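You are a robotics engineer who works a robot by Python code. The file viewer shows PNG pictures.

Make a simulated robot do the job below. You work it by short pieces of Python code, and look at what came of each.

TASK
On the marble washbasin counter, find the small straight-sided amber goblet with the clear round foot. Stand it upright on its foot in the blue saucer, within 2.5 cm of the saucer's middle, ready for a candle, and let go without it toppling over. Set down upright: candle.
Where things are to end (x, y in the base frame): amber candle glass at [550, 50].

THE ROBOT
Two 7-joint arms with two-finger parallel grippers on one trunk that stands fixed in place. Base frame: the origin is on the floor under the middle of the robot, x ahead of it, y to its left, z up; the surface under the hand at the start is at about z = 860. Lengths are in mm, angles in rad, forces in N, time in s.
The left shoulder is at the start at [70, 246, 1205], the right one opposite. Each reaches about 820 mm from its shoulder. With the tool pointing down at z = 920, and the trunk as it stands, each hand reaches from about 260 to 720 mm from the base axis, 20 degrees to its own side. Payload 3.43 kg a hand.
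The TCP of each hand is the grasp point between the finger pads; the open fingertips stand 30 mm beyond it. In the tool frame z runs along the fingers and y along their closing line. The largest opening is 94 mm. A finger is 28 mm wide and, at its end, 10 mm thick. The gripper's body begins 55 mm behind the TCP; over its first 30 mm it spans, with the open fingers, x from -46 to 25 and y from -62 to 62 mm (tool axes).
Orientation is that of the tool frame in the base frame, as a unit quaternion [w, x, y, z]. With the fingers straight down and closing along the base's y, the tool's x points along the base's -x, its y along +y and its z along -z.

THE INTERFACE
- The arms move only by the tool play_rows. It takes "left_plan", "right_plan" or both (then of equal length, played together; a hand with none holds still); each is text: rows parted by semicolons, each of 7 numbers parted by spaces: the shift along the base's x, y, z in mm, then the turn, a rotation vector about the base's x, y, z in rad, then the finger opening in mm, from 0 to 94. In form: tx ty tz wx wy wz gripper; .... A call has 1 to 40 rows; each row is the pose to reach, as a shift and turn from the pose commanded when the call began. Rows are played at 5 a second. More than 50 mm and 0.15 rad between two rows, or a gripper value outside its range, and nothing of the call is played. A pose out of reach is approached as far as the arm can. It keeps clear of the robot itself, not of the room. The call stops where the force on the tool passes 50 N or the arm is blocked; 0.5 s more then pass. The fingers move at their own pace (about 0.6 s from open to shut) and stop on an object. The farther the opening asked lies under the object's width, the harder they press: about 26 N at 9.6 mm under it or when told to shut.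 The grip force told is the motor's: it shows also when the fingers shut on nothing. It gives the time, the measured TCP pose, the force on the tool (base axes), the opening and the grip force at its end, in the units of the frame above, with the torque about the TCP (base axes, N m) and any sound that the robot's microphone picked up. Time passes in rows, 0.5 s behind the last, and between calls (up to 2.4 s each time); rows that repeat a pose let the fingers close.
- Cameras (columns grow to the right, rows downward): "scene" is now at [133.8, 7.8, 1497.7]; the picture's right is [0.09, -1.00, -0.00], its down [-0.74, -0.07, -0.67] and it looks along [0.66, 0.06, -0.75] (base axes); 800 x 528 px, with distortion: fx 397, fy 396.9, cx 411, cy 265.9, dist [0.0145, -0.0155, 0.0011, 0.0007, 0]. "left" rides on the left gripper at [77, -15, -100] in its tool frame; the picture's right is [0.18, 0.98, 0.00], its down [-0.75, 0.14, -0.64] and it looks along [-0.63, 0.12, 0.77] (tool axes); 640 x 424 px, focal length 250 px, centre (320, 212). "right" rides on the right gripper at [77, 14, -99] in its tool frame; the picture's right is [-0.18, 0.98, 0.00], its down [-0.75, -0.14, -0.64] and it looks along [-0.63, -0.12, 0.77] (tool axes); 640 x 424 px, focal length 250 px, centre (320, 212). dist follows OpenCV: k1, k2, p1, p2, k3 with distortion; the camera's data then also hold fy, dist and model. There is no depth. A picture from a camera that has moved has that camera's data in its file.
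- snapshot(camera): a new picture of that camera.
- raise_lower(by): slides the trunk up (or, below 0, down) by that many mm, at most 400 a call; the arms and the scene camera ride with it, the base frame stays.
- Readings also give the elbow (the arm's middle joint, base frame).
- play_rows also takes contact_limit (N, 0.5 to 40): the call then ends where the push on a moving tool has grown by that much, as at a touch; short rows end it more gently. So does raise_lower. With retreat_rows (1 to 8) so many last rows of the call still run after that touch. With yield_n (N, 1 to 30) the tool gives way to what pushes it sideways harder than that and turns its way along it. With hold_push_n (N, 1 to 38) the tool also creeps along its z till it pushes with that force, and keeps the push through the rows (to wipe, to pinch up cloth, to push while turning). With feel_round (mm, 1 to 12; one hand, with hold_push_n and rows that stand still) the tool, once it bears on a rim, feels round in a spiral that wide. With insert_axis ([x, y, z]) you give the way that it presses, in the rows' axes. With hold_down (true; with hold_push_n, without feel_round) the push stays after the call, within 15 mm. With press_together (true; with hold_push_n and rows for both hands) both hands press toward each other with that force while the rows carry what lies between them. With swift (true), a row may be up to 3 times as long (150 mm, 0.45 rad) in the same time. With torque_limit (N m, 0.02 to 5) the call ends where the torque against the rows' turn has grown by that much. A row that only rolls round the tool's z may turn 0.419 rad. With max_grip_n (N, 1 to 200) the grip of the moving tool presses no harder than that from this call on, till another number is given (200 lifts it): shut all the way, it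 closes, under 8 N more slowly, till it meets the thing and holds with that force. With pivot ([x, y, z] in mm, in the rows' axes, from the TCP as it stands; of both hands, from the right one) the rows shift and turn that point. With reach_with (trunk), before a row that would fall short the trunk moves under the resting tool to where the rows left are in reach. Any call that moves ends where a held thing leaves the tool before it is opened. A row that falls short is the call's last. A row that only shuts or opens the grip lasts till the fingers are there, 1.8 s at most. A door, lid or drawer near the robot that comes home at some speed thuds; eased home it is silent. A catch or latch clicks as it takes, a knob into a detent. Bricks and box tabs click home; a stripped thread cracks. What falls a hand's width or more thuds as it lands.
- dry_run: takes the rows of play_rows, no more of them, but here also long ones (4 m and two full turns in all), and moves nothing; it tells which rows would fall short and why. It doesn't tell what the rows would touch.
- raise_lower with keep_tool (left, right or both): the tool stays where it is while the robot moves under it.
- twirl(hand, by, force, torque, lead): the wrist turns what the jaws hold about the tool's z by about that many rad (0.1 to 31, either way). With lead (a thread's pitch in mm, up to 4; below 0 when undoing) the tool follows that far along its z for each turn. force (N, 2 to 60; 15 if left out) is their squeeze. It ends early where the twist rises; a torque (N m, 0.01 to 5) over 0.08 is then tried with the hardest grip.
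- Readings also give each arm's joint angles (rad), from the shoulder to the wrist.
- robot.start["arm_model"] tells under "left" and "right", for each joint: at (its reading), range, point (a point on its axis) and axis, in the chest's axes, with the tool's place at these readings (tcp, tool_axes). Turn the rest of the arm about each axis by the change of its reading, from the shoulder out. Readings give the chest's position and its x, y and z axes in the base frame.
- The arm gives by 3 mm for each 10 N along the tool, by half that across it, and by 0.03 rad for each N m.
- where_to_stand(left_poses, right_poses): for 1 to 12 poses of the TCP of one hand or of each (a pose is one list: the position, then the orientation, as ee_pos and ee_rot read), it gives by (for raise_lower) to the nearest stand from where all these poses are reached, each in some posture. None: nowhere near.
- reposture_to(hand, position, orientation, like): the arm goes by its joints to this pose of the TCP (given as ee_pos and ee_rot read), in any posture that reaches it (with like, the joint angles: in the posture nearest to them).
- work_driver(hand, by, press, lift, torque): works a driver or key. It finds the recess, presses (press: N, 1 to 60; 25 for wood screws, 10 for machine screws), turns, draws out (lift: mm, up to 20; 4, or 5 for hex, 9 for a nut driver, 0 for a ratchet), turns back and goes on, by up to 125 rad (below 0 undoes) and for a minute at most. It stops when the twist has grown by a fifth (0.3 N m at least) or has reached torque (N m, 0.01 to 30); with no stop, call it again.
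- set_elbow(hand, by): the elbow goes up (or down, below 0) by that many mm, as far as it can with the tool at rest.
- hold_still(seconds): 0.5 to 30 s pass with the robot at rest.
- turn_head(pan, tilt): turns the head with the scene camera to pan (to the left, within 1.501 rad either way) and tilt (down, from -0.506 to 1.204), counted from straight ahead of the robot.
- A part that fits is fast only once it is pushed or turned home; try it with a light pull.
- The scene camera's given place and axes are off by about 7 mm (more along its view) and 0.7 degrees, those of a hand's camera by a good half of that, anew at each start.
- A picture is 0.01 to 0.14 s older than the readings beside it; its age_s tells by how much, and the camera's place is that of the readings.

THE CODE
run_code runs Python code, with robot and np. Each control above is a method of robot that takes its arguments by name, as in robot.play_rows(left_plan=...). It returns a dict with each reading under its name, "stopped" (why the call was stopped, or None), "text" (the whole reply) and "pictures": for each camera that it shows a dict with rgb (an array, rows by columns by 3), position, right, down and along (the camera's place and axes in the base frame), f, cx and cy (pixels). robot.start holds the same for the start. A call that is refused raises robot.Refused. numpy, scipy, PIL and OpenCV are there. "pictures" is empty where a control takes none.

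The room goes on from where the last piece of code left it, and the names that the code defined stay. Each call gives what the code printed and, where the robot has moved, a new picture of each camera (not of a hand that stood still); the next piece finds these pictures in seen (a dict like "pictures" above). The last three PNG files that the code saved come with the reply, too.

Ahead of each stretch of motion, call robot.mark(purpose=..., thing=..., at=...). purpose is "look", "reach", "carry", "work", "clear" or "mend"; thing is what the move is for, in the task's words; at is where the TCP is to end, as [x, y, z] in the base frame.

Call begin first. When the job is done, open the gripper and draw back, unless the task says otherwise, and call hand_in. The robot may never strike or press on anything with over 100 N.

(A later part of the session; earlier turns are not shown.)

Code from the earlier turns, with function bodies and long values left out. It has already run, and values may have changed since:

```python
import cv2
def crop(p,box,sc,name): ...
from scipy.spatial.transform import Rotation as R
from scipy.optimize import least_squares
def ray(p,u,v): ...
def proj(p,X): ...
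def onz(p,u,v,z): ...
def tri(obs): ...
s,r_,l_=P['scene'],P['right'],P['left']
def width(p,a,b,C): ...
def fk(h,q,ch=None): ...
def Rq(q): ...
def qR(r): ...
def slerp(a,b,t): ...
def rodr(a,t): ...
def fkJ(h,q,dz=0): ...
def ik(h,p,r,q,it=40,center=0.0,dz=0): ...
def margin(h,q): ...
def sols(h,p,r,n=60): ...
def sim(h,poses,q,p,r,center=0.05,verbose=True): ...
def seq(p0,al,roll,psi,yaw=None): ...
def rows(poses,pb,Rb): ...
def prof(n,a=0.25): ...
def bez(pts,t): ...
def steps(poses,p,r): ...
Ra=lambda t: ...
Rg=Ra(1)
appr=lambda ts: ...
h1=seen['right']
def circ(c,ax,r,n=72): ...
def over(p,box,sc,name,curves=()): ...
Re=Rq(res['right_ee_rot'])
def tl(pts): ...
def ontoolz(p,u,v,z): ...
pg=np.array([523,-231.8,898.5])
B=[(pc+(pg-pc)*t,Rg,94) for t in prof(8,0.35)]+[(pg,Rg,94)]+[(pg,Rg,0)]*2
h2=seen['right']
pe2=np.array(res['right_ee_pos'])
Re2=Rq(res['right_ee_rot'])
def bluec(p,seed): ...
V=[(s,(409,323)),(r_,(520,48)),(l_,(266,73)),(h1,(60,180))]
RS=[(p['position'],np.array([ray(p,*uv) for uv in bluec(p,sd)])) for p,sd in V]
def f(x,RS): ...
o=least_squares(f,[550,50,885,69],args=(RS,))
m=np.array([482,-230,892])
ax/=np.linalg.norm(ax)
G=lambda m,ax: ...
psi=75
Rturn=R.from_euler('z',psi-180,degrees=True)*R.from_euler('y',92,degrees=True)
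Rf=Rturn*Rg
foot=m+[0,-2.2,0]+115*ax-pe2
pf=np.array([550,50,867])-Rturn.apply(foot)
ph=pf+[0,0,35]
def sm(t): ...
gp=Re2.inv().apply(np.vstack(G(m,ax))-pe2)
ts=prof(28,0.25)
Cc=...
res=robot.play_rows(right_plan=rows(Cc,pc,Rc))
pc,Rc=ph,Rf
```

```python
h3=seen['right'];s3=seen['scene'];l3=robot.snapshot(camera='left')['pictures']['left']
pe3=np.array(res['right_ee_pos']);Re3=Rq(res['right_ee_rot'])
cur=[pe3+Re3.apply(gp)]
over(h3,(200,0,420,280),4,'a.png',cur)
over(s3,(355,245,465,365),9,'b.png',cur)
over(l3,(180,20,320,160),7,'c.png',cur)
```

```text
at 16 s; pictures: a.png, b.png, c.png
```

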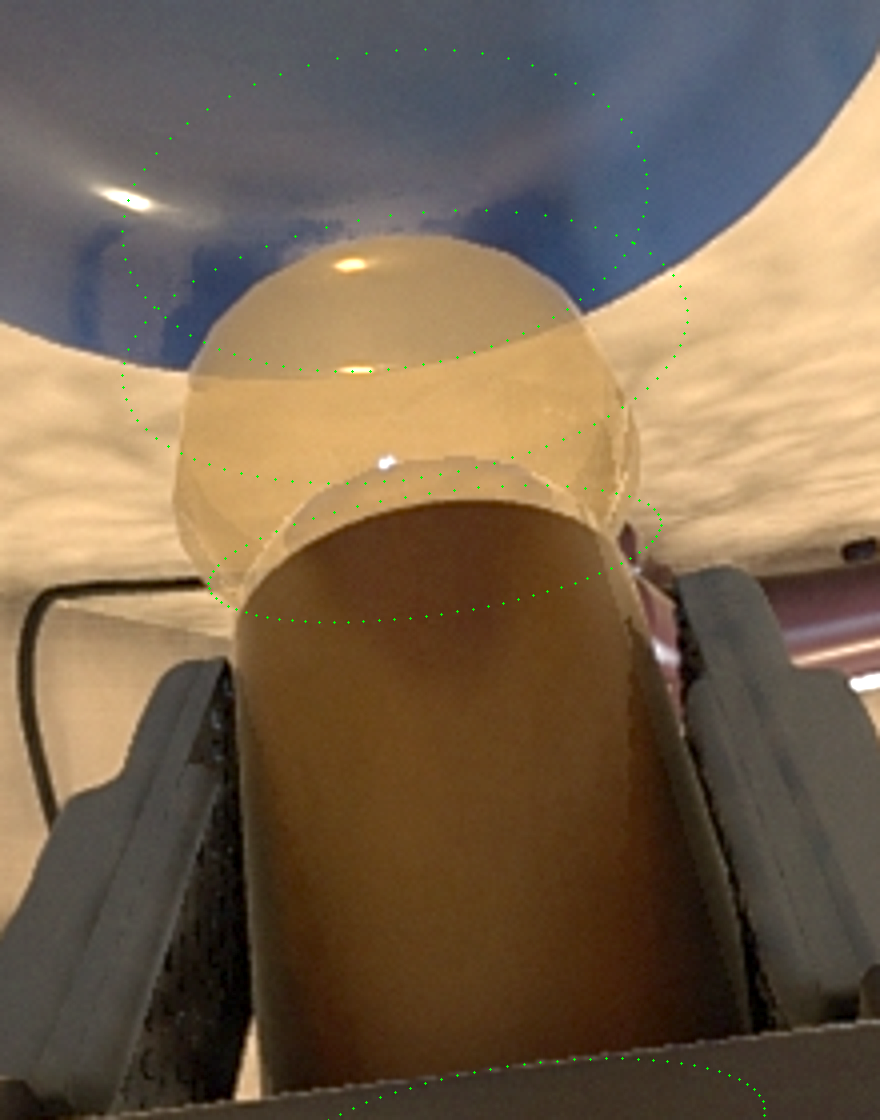

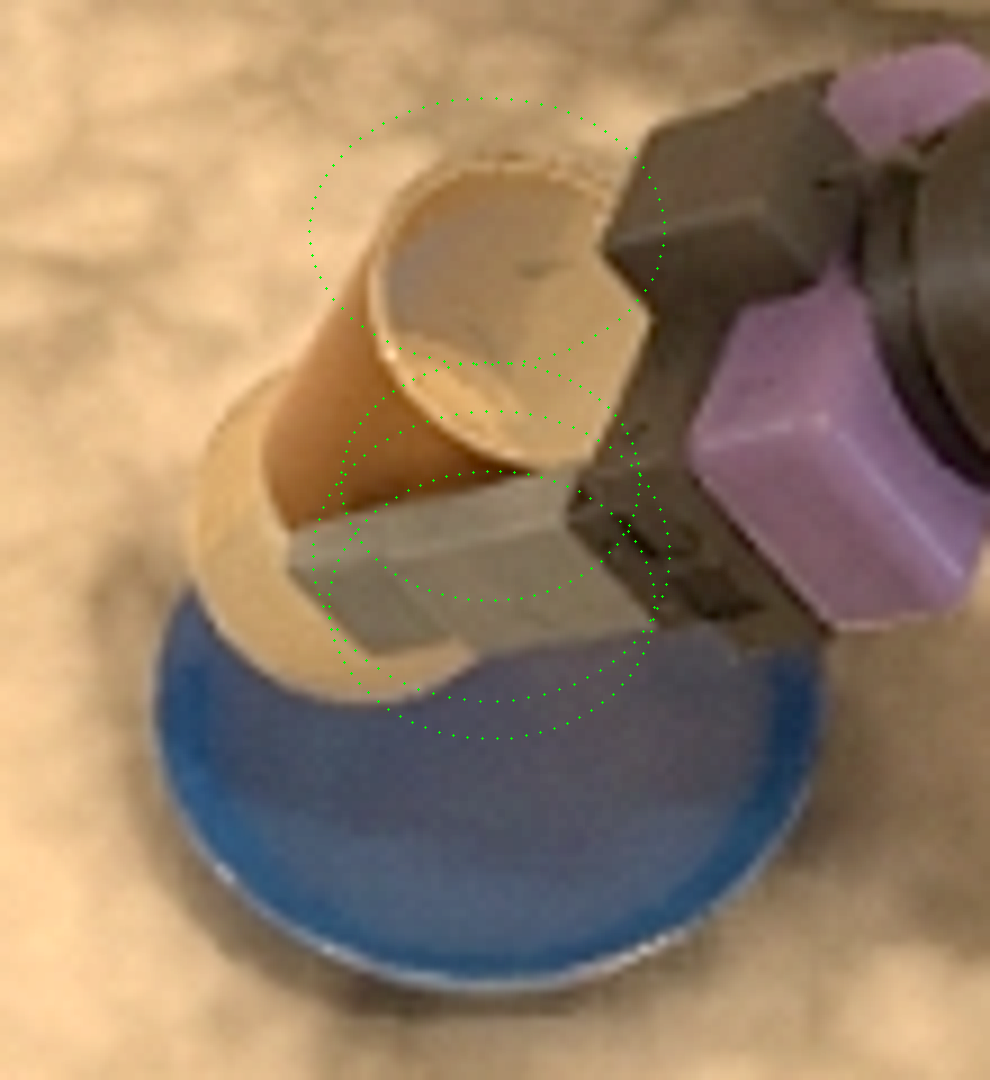

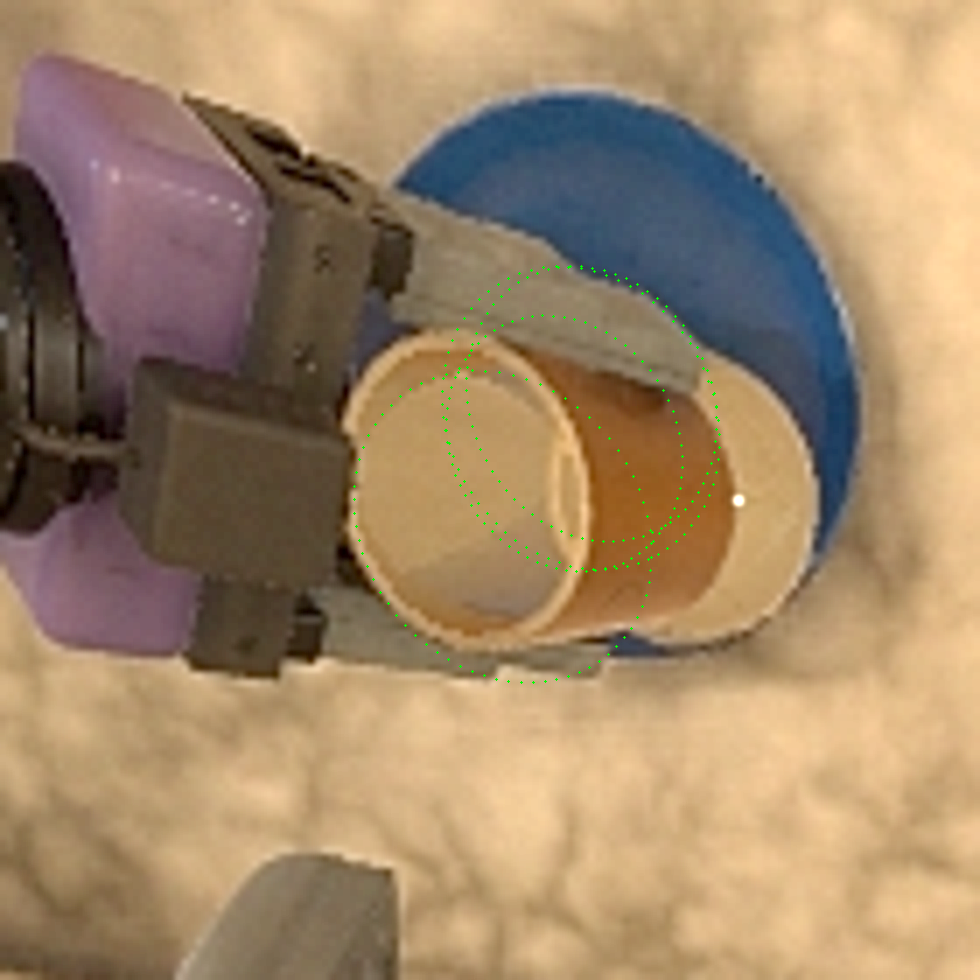

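```python
def px(pts,box,sc): return np.array(pts,float)/sc+np.array(box)-0.5
OB=[
 ('h1',[0,1],px([(335,1000),(740,935),(540,970),(268,505),(320,462),(400,430),(500,413),(600,418),(640,432),(298,750),(690,680)],(240,45),6)),
 ('h1',[2,3],px([(193,215),(240,158),(330,112),(460,90),(560,100),(620,145),(190,365),(665,270)],(240,45),6)),
 ('h2',[0,1],px([(204,597),(250,567),(320,540),(400,518),(480,505),(560,503),(640,514),(203,620),(222,780),(250,960),(655,545),(690,720),(720,900)],(200,0),4)),
 ('h2',[2,3],px([(106,228),(150,170),(220,122),(300,92),(400,75),(480,80),(570,110),(625,165),(105,400),(675,315)],(200,0),4)),
 ('h3',[0,1],px([(250,592),(290,550),(350,521),(420,504),(480,500),(540,508),(590,527),(236,640),(241,780),(250,950),(262,1080),(632,575),(680,730),(720,880),(750,1000)],(200,0),4)),
 ('h3',[2,3],px([(190,378),(212,328),(270,277),(340,246),(410,235),(480,245),(545,278),(582,316),(173,500),(185,550),(640,450),(634,490)],(200,0),4)),
 ('l3',[0],px([(345,425),(380,362),(450,328),(520,352),(570,420),(592,510),(580,590),(545,632),(490,648),(420,622),(370,565)],(180,20),7)),
 ('l3',[0,1],px([(700,405),(725,450),(735,510),(725,570),(690,610),(600,632)],(180,20),7)),
 ('l3',[2,3],px([(730,360),(780,405),(810,465),(818,520),(800,590),(750,632),(690,642)],(180,20),7)),
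 ('s3',[0],px([(368,280),(385,220),(440,168),(510,155),(590,175),(378,350),(420,415),(490,460),(550,470)],(355,245),9)),
 ('s3',[0,1],px([(262,450),(270,495),(290,527),(310,345),(350,275)],(355,245),9)),
 ('s3',[2,3],px([(270,375),(215,430),(190,520),(205,605),(260,675),(350,705),(430,690)],(355,245),9)),
]
CAM=dict(h1=(h1,Re),h2=(h2,Re2),h3=(h3,Re3),l3=(l3,None),s3=(s3,None))
from scipy.spatial import ConvexHull
def sd(pts,uv):
    e=ConvexHull(pts).equations; return (uv@e[:,:2].T+e[:,2]).max(1)
def axl(a,b): return np.array([np.cos(a)*np.cos(b),np.sin(b),np.sin(a)*np.cos(b)])
def shape(m,ax,sh): return [circ(m,ax,sh[0]),circ(m+sh[4]*ax,ax,sh[1]),circ(m+sh[5]*ax,ax,sh[2]),circ(m+sh[6]*ax,ax,sh[3])]
def model(x,k):
    sh=x[:7];p,Rk=CAM[k];p=dict(p)
    if k=='h1': m_,a_=x[7:10],axl(x[10],x[11])
    elif k=='h2': m_,a_=x[7:10]+[0,x[26],0],axl(x[10],x[27])
    else: m_,a_=pe3+Re3.apply(x[12:15]),Re3.apply(axl(x[15],x[16]))
    p['position']=p['position']+(Rk.apply(x[17:20]) if Rk is not None else x[20:23] if k=='l3' else x[23:26])
    return p,shape(m_,a_,sh)
def F(x,OB):
    out=[]
    for k,ids,uv in OB:
        p,cs=model(x,k);out.append(sd(proj(p,np.vstack([cs[i] for i in ids])),uv)/0.5)
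    out+=[x[17:20]/3,x[20:23]/5,x[23:26]/9,[x[13]/0.5,(x[9]-860-x[0])/1.5,(x[10]-(x[2]-x[0])/x[5])/0.01,(x[0]-32)/1]]
    return np.concatenate(out)
x0=np.r_[31.7,29,35.5,33,74,98,113, 482,-231,892,.035,0, -15,0,-30,1.1,0, np.zeros(9),0,0]
o=least_squares(F,x0,args=(OB,),loss='soft_l1',x_scale=np.where(np.isin(np.arange(28),[10,11,15,16,27]),0.01,1));x=o.x
print(x,np.std(o.fun))
at=axl(x[15],x[16]);aw=Re3.apply(at);print('axis tool',at,np.degrees(x[15]),'world',aw,'lean',np.degrees(np.arccos(-aw[2])))
for k,box,sc,n in(('h3',(200,0,420,280),4,'a.png'),('s3',(355,245,465,365),8,'b.png'),('l3',(180,20,320,160),6,'c.png')):
    p,cs=model(x,k);over(p,box,sc,n,cs)
```

```text
[  31.188   29.71    36.377   33.903   72.73    97.566  113.596  483.726
 -230.261  890.95     0.043    0.025  -25.373    0.005  -28.657    1.058
   -0.079    1.944    0.382    0.184    0.009   -0.659    2.476    5.923
   -0.291    6.235    0.422    0.023] 0.9306817677328754
axis tool [ 0.489 -0.079  0.868] 60.59150930603592 world [ 0.175  0.347 -0.921] lean 22.86954906183981
at 16 s; pictures: a.png, b.png, c.png
```

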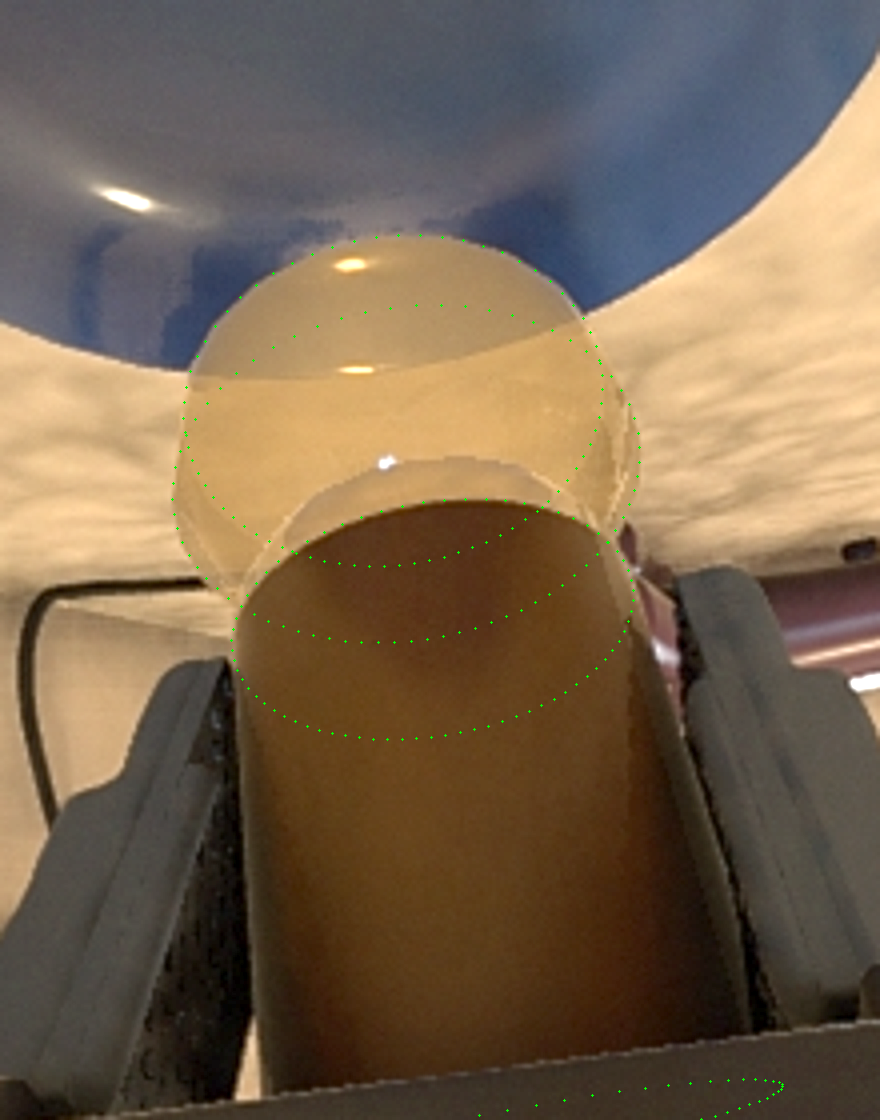

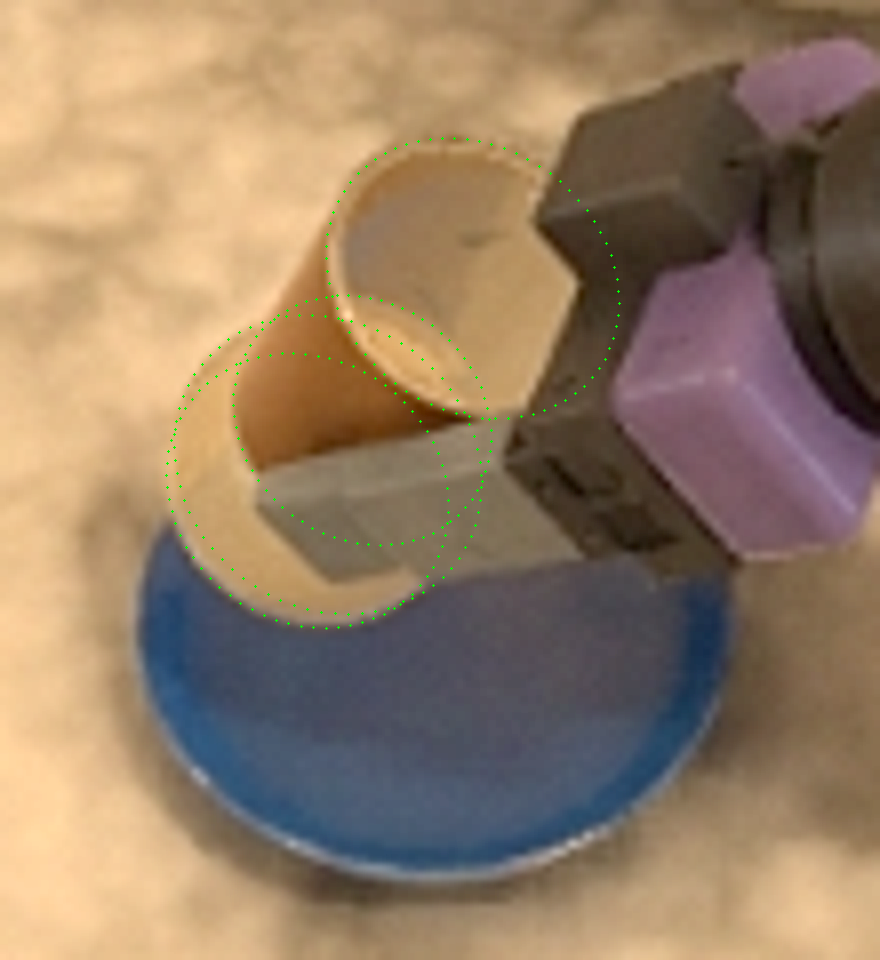

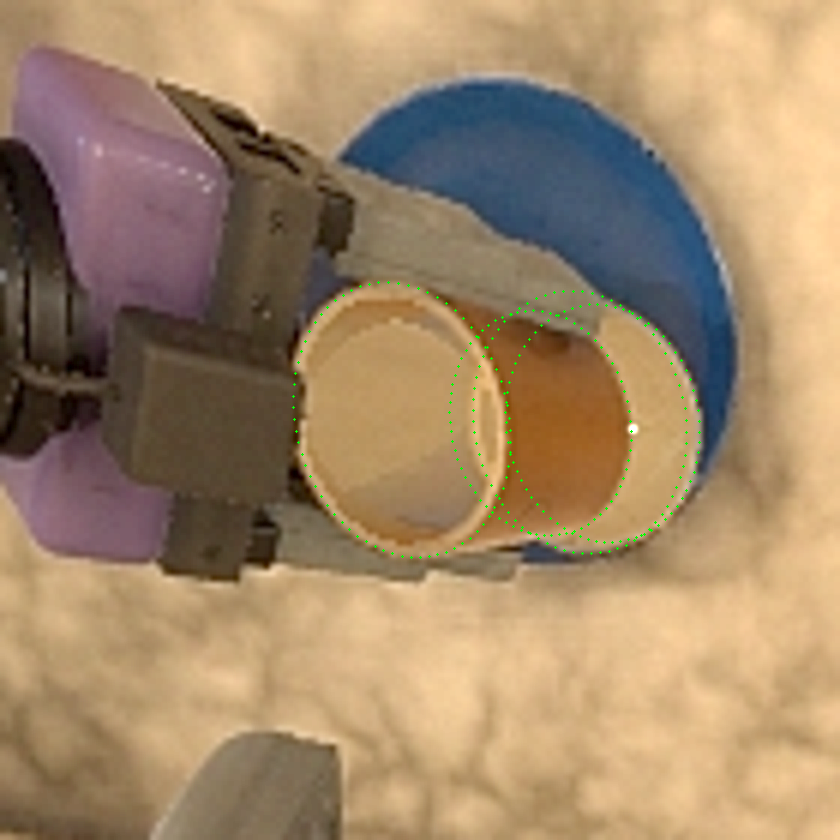

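```python
ft=x[12:15]+x[6]*at
f0=pe3+Re3.apply(ft);print('foot now',f0)
v=np.cross(aw,[0,0,-1.]);dR=R.from_rotvec(v/np.linalg.norm(v)*np.arccos(-aw[2]))
Rn=dR*Rc;f1=np.array([550,50,886.]);fc=pc+Rc.apply(ft)
D=[]
for t in prof(8,0.35):
    r=slerp(Rc,Rn,t);fp=bez([fc,[550,50,fc[2]],f1],t);D.append((fp-r.apply(ft),r,0))
pend=D[-1][0]-[0,0,20]
chk=robot.dry_run(right_plan=rows(D+[(pend-[0,0,8],Rn,0),(pend-130*Rn.apply([0,0,1]),Rn,94)],pc,Rc))['text'];print(steps(D,pc,Rc),chk,pend)
if chk.startswith('every'):
    robot.mark(purpose='carry',thing='amber goblet',at=pend.tolist())
    res=robot.play_rows(right_plan=rows(D,pc,Rc));print(res['text'])
    pc,Rc=D[-1][0],Rn
```

```text
foot now [567.527  81.277 908.889]
(np.float64(5.829604311218233), 0.07654910978159998) every row is in reach [544.92   42.88  942.268]
time_s: 17.7
left_ee_pos: [504.7, 148.3, 1321.2]
left_ee_rot: [0.001, 0.001, 1.0, 0.0]
left_force: [0.6, -0.9, -0.1]
left_moment: [-0.02, 0.02, -0.01]
left_grip_width: 94.0
left_finger_force: 0.1
left_joint angles: [2.73, 0.223, 0.618, 1.257, 0.264, -2.023, 1.162]
left_elbow: [206.5, 294.2, 1459.7]
right_ee_pos: [544.9, 43.5, 963.0]
right_ee_rot: [0.182, -0.575, 0.776, 0.183]
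right_force: [0.3, -0.1, -1.7]
right_moment: [-0.05, 0.02, 0.01]
right_grip_width: 61.1
right_finger_force: 19.0
right_joint angles: [1.569, 0.37, 1.354, 1.45, 1.55, 1.021, 2.567]
right_elbow: [350.6, -327.5, 1198.0]
right joints allow a turn about the tool's z of: [0.349, -5.585]
trunk travel left (down, up): [-785.0, 55.0]
chest position: [0.9, 1.2, 1204.4]
chest axes: [[1.0, 0.0, -0.0004], [0.0, 1.0, 0.0001], [0.0004, -0.0001, 1.0]]
head pan, tilt: [0.094, 0.843]
at 18 s; pictures: scene, right
```

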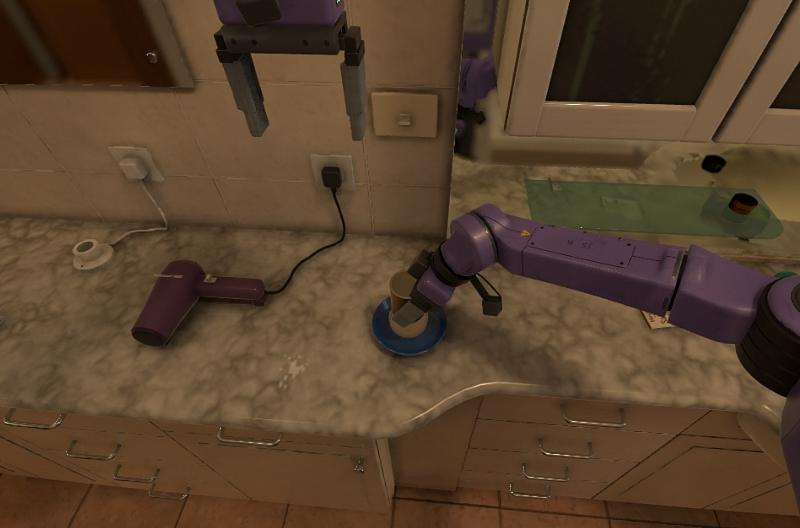

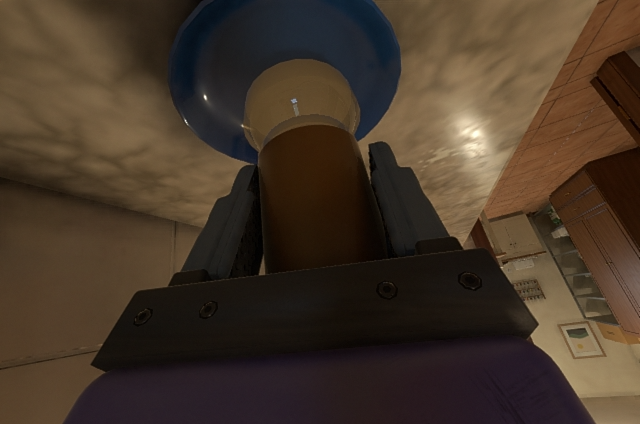

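```python
h4=seen['right'];s4=seen['scene'];l4=robot.snapshot(camera='left')['pictures']['left']
pe4=np.array(res['right_ee_pos']);Re4=Rq(res['right_ee_rot'])
def adj(p,d): p=dict(p);p['position']=p['position']+d;return p
cs=shape(pe4+Re4.apply(x[12:15]),np.array([0,0,-1.]),x[:7])+[circ(np.array([550,50,889]),np.array([0,0,1.]),68.5)]
print(Re4.apply(at),pe4+Re4.apply(ft))
over(adj(h4,Re4.apply(x[17:20])),(150,0,420,280),4,'a.png',cs)
over(adj(s4,x[23:26]),(355,245,465,365),8,'b.png',cs)
over(adj(l4,x[20:23]),(190,20,320,140),7,'c.png',cs)
```

```text
[ 0.005  0.003 -1.   ] [550.344  50.629 886.757]
at 18 s; pictures: a.png, b.png, c.png
```

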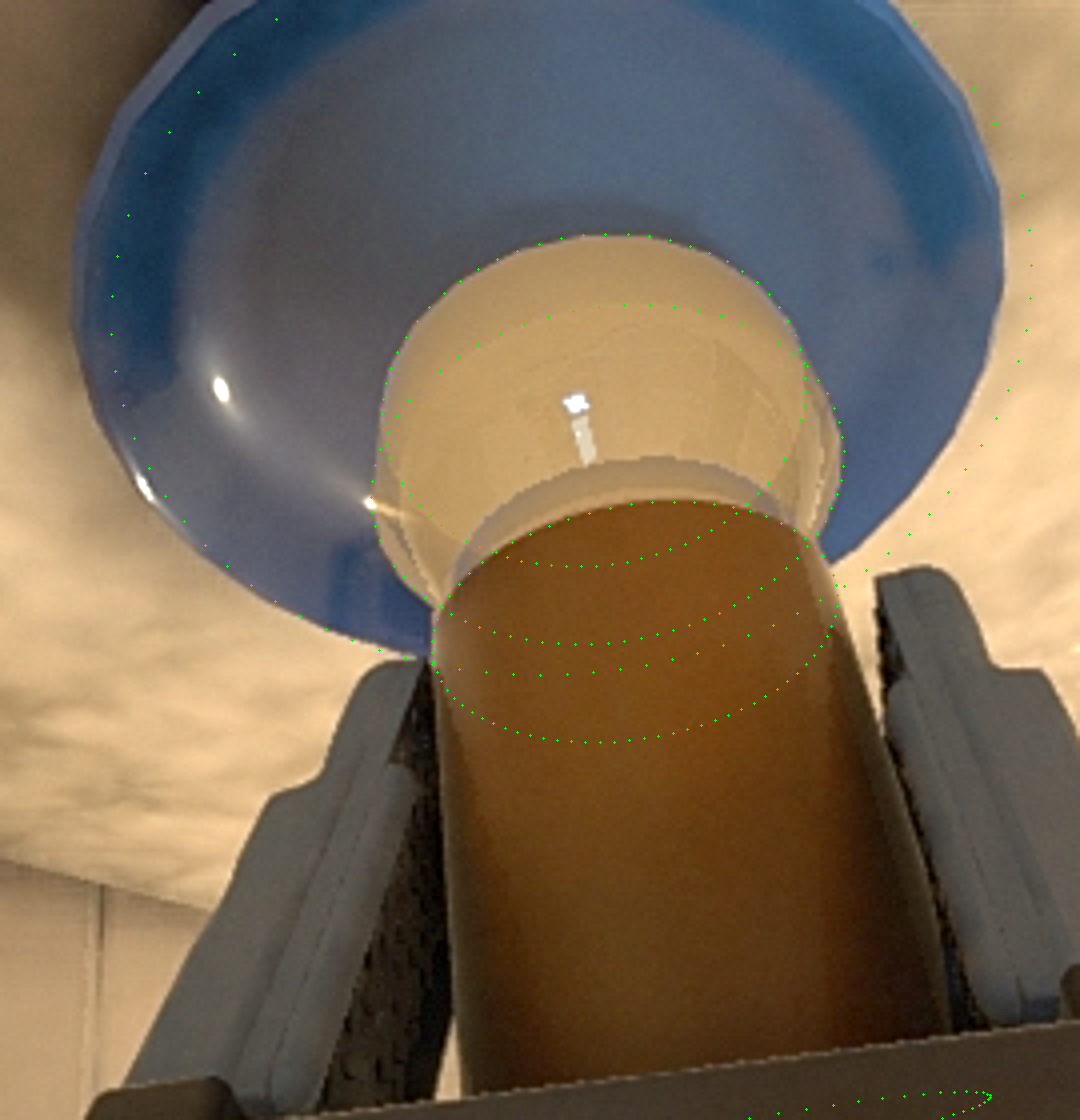

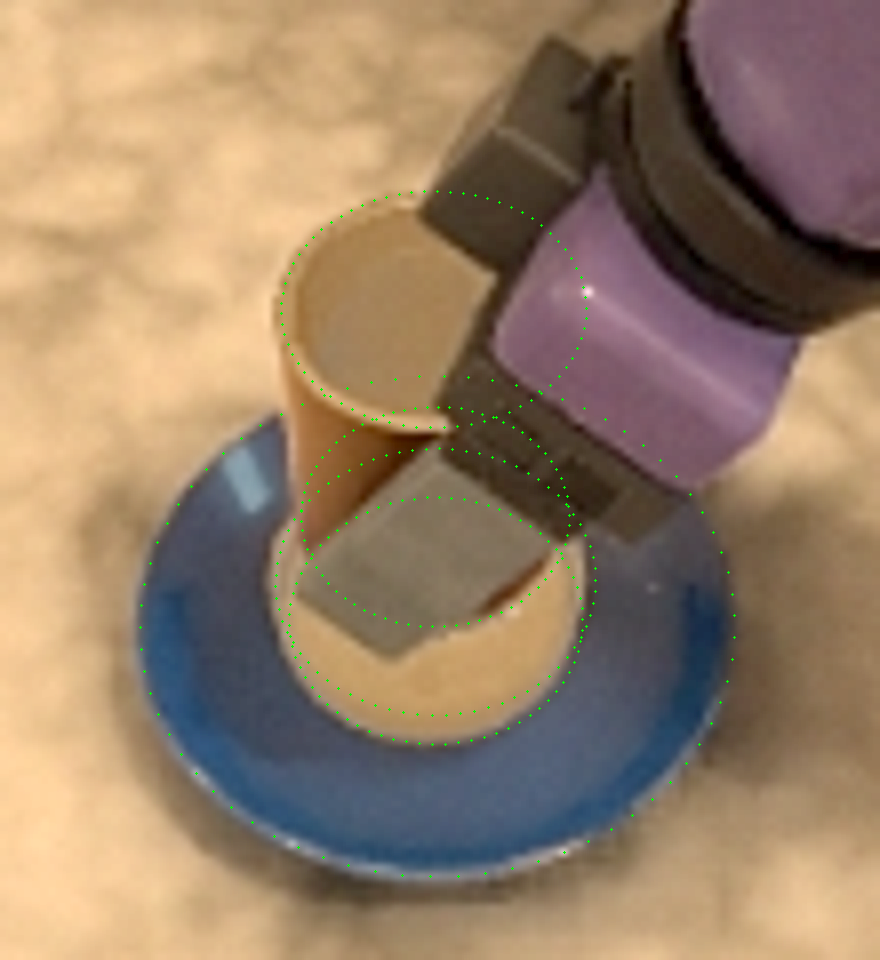

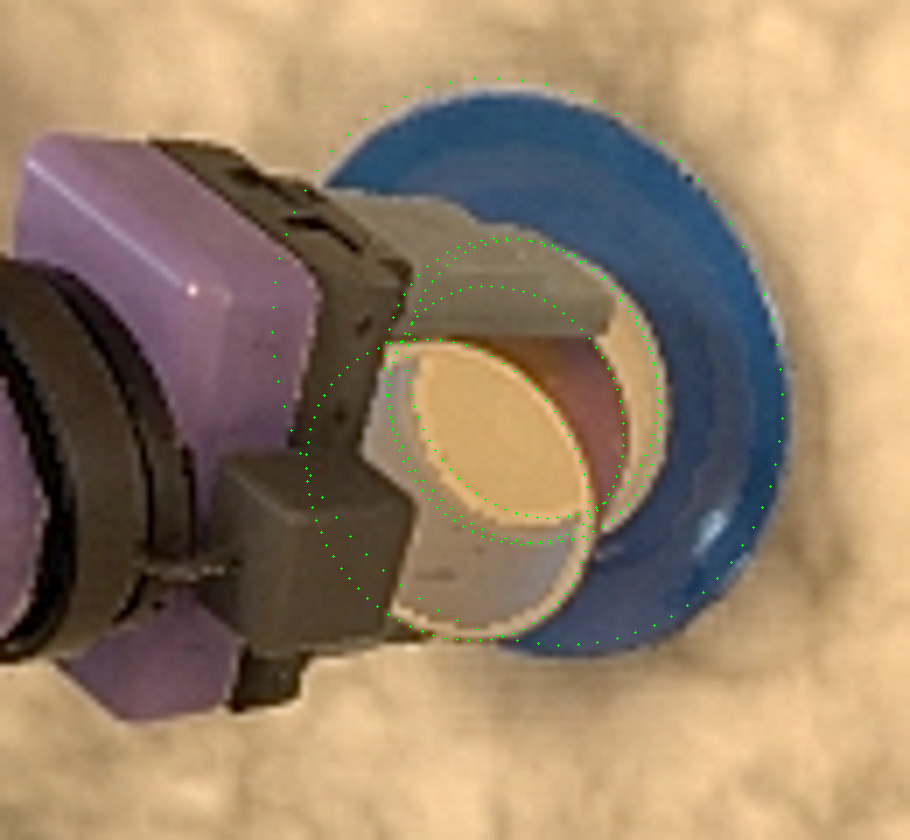

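```python
dz=np.r_[2.5,6,9.5,12.5,14.5,np.arange(16,29,1.2)]
E=[(pc+[2*min(1,d/12),0,-d],Rc,0) for d in dz]
robot.mark(purpose='carry',thing='amber goblet',at=(pc+[2,0,-21]).tolist())
res=robot.play_rows(right_plan=rows(E,pc,Rc),contact_limit=3);print(res['text'])
pe5=np.array(res['right_ee_pos']);Re5=Rq(res['right_ee_rot']);print('foot',pe5+Re5.apply(ft))
```

```text
time_s: 21.3
left_ee_pos: [504.8, 148.5, 1321.1]
left_ee_rot: [0.0, 0.001, 1.0, 0.0]
left_force: [0.8, 0.5, 1.1]
left_moment: [0.0, 0.03, 0.03]
left_grip_width: 94.0
left_finger_force: 0.1
left_joint angles: [2.73, 0.225, 0.618, 1.257, 0.264, -2.023, 1.162]
left_elbow: [206.5, 294.2, 1459.7]
right_ee_pos: [547.0, 43.0, 939.6]
right_ee_rot: [0.182, -0.575, 0.776, 0.183]
right_force: [0.1, -0.7, -1.5]
right_moment: [-0.01, -0.02, 0.04]
right_grip_width: 61.1
right_finger_force: 19.5
right_joint angles: [1.525, 0.354, 1.344, 1.415, 1.543, 0.988, 2.557]
right_elbow: [350.5, -319.7, 1184.1]
right joints allow a turn about the tool's z of: [0.349, -5.411]
trunk travel left (down, up): [-785.0, 55.0]
chest position: [1.0, 1.3, 1204.3]
chest axes: [[1.0, 0.0, -0.0004], [0.0, 1.0, 0.0], [0.0004, 0.0, 1.0]]
head pan, tilt: [0.094, 0.843]
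stopped in row 16 (right hand): the force on the tool changed by as much as was asked; the commanded pose now lies on the row's line, as far along as the tool got
foot [552.444  50.129 863.357]
at 21 s; pictures: scene, right
```

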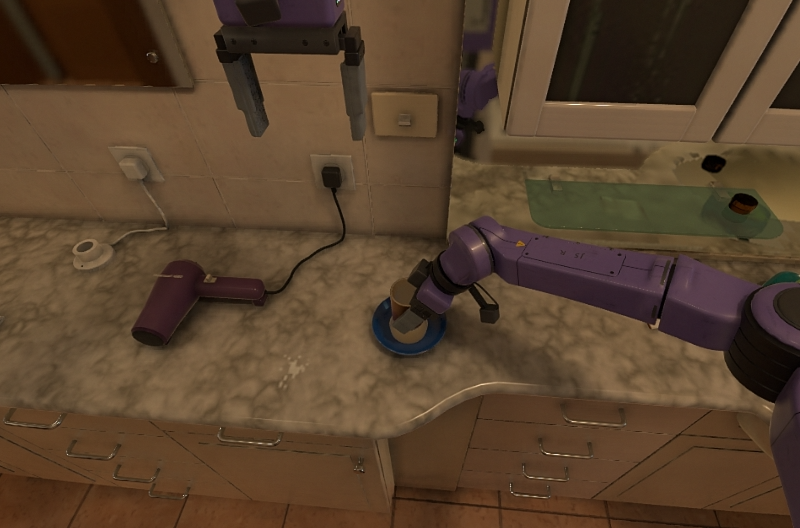

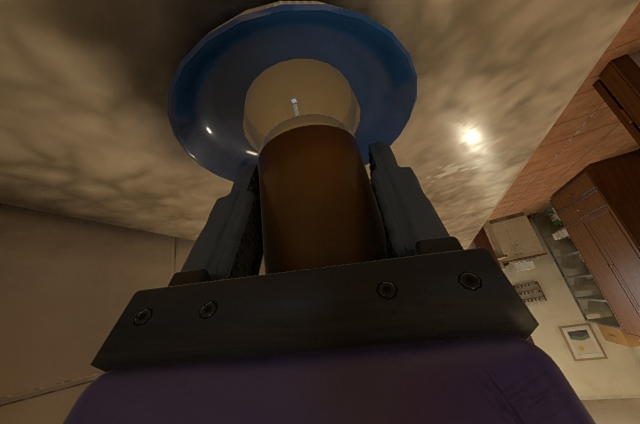

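```python
pc=pe5.copy()
b=pc+[0,0,-0.7];out=b-135*Rc.apply([0,0,1])+[-15,-25,0]
H=[(b,Rc,g) for g in (58,65,76,94,94)]+[(bez([b,b-100*Rc.apply([0,0,1]),out],t),Rc,94) for t in prof(9,0.35)]
chk=robot.dry_run(right_plan=rows(H,pc,Rc))['text'];print(chk,out)
if chk.startswith('every'):
    robot.mark(purpose='clear',thing='amber goblet',at=out.tolist())
    res=robot.play_rows(right_plan=rows(H,pc,Rc));print(res['text'])
```

```text
every row is in reach [ 522.724  -48.621 1055.95 ]
time_s: 25.1
left_ee_pos: [504.6, 148.5, 1321.3]
left_ee_rot: [0.001, 0.001, 1.0, 0.0]
left_force: [0.0, 0.1, -1.0]
left_moment: [-0.06, 0.0, -0.02]
left_grip_width: 94.0
left_finger_force: 0.0
left_joint angles: [2.73, 0.225, 0.618, 1.257, 0.264, -2.023, 1.162]
left_elbow: [206.5, 294.2, 1459.7]
right_ee_pos: [522.9, -48.7, 1054.9]
right_ee_rot: [0.182, -0.575, 0.776, 0.183]
right_force: [-0.4, -0.3, 0.2]
right_moment: [0.04, 0.01, 0.0]
right_grip_width: 93.9
right_finger_force: 0.0
right_joint angles: [1.751, 0.696, 1.395, 1.73, 1.607, 1.197, 2.477]
right_elbow: [307.6, -410.1, 1244.1]
right joints allow a turn about the tool's z of: [0.524, -5.411]
trunk travel left (down, up): [-785.0, 55.0]
chest position: [0.8, 1.3, 1204.3]
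chest axes: [[1.0, 0.0, -0.0002], [0.0, 1.0, 0.0], [0.0002, 0.0, 1.0]]
head pan, tilt: [0.094, 0.843]
at 25 s; pictures: scene, right
```

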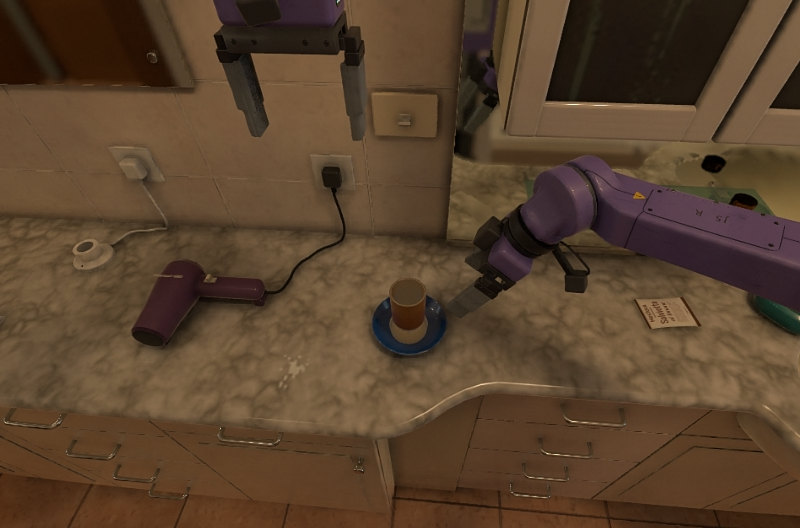

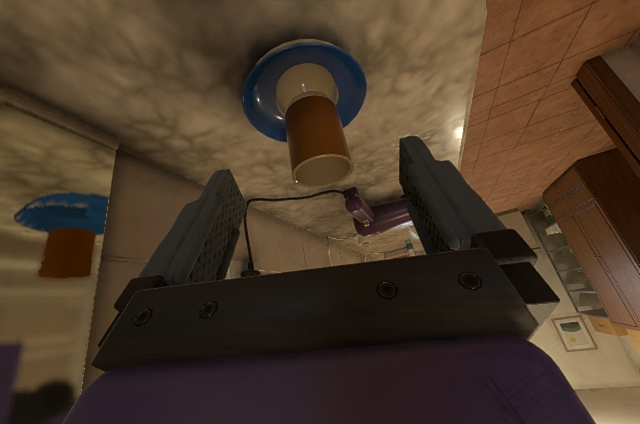

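```python
s6=robot.snapshot(camera='scene')['pictures']['scene'];l6=robot.snapshot(camera='left')['pictures']['left'];h6=robot.snapshot(camera='right')['pictures']['right']
cs=shape(np.array([552,50,863.4+x[6]]),np.array([0,0,-1.]),x[:7])+[circ(np.array([552,50,889]),np.array([0,0,1.]),68.5)]
over(adj(h6,Re4.apply(x[17:20])),(225,25,385,200),5,'a.png',cs)
over(adj(s6,x[23:26]),(355,260,465,365),8,'b.png',cs)
over(adj(l6,x[20:23]),(205,20,320,130),7,'c.png',cs)
```

```text
at 25 s; pictures: a.png, b.png, c.png
```

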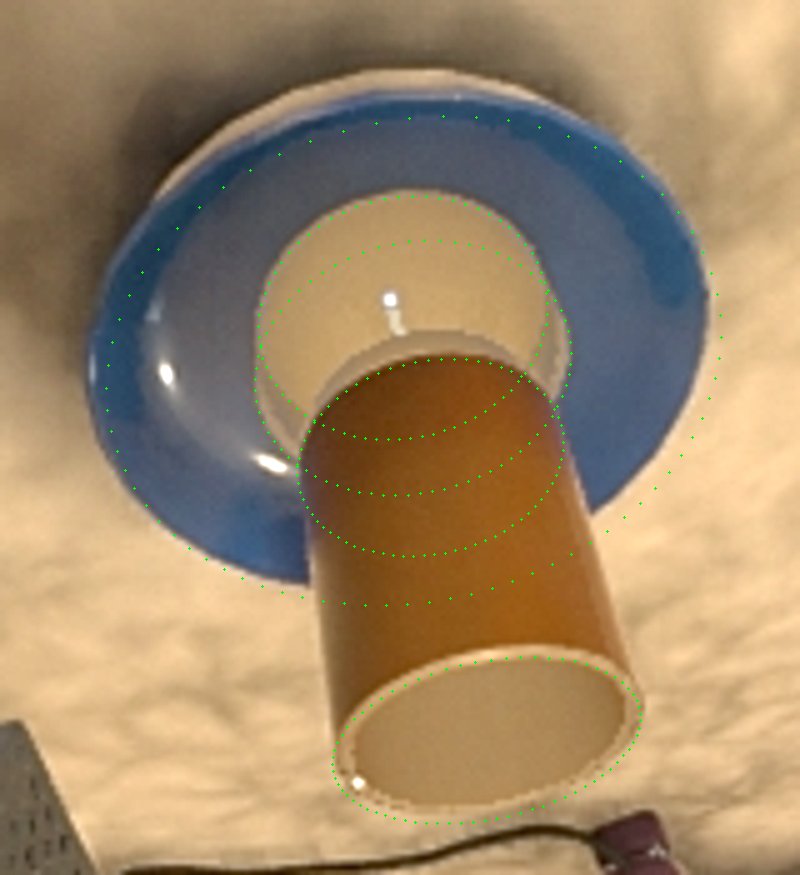

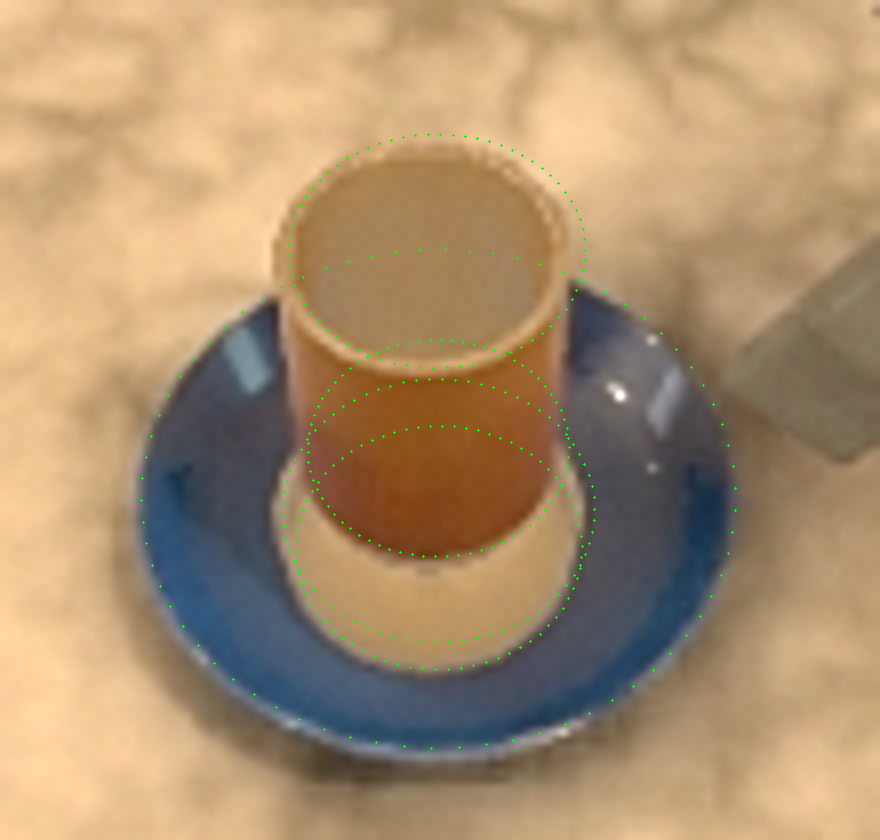

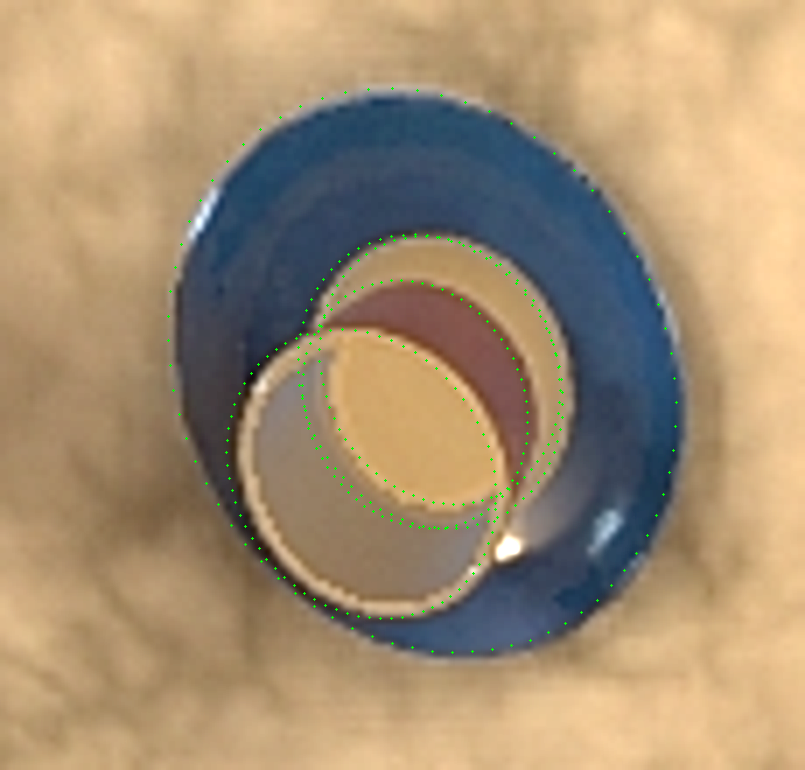

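Request:
hand_in()

```text
Handed in.
```

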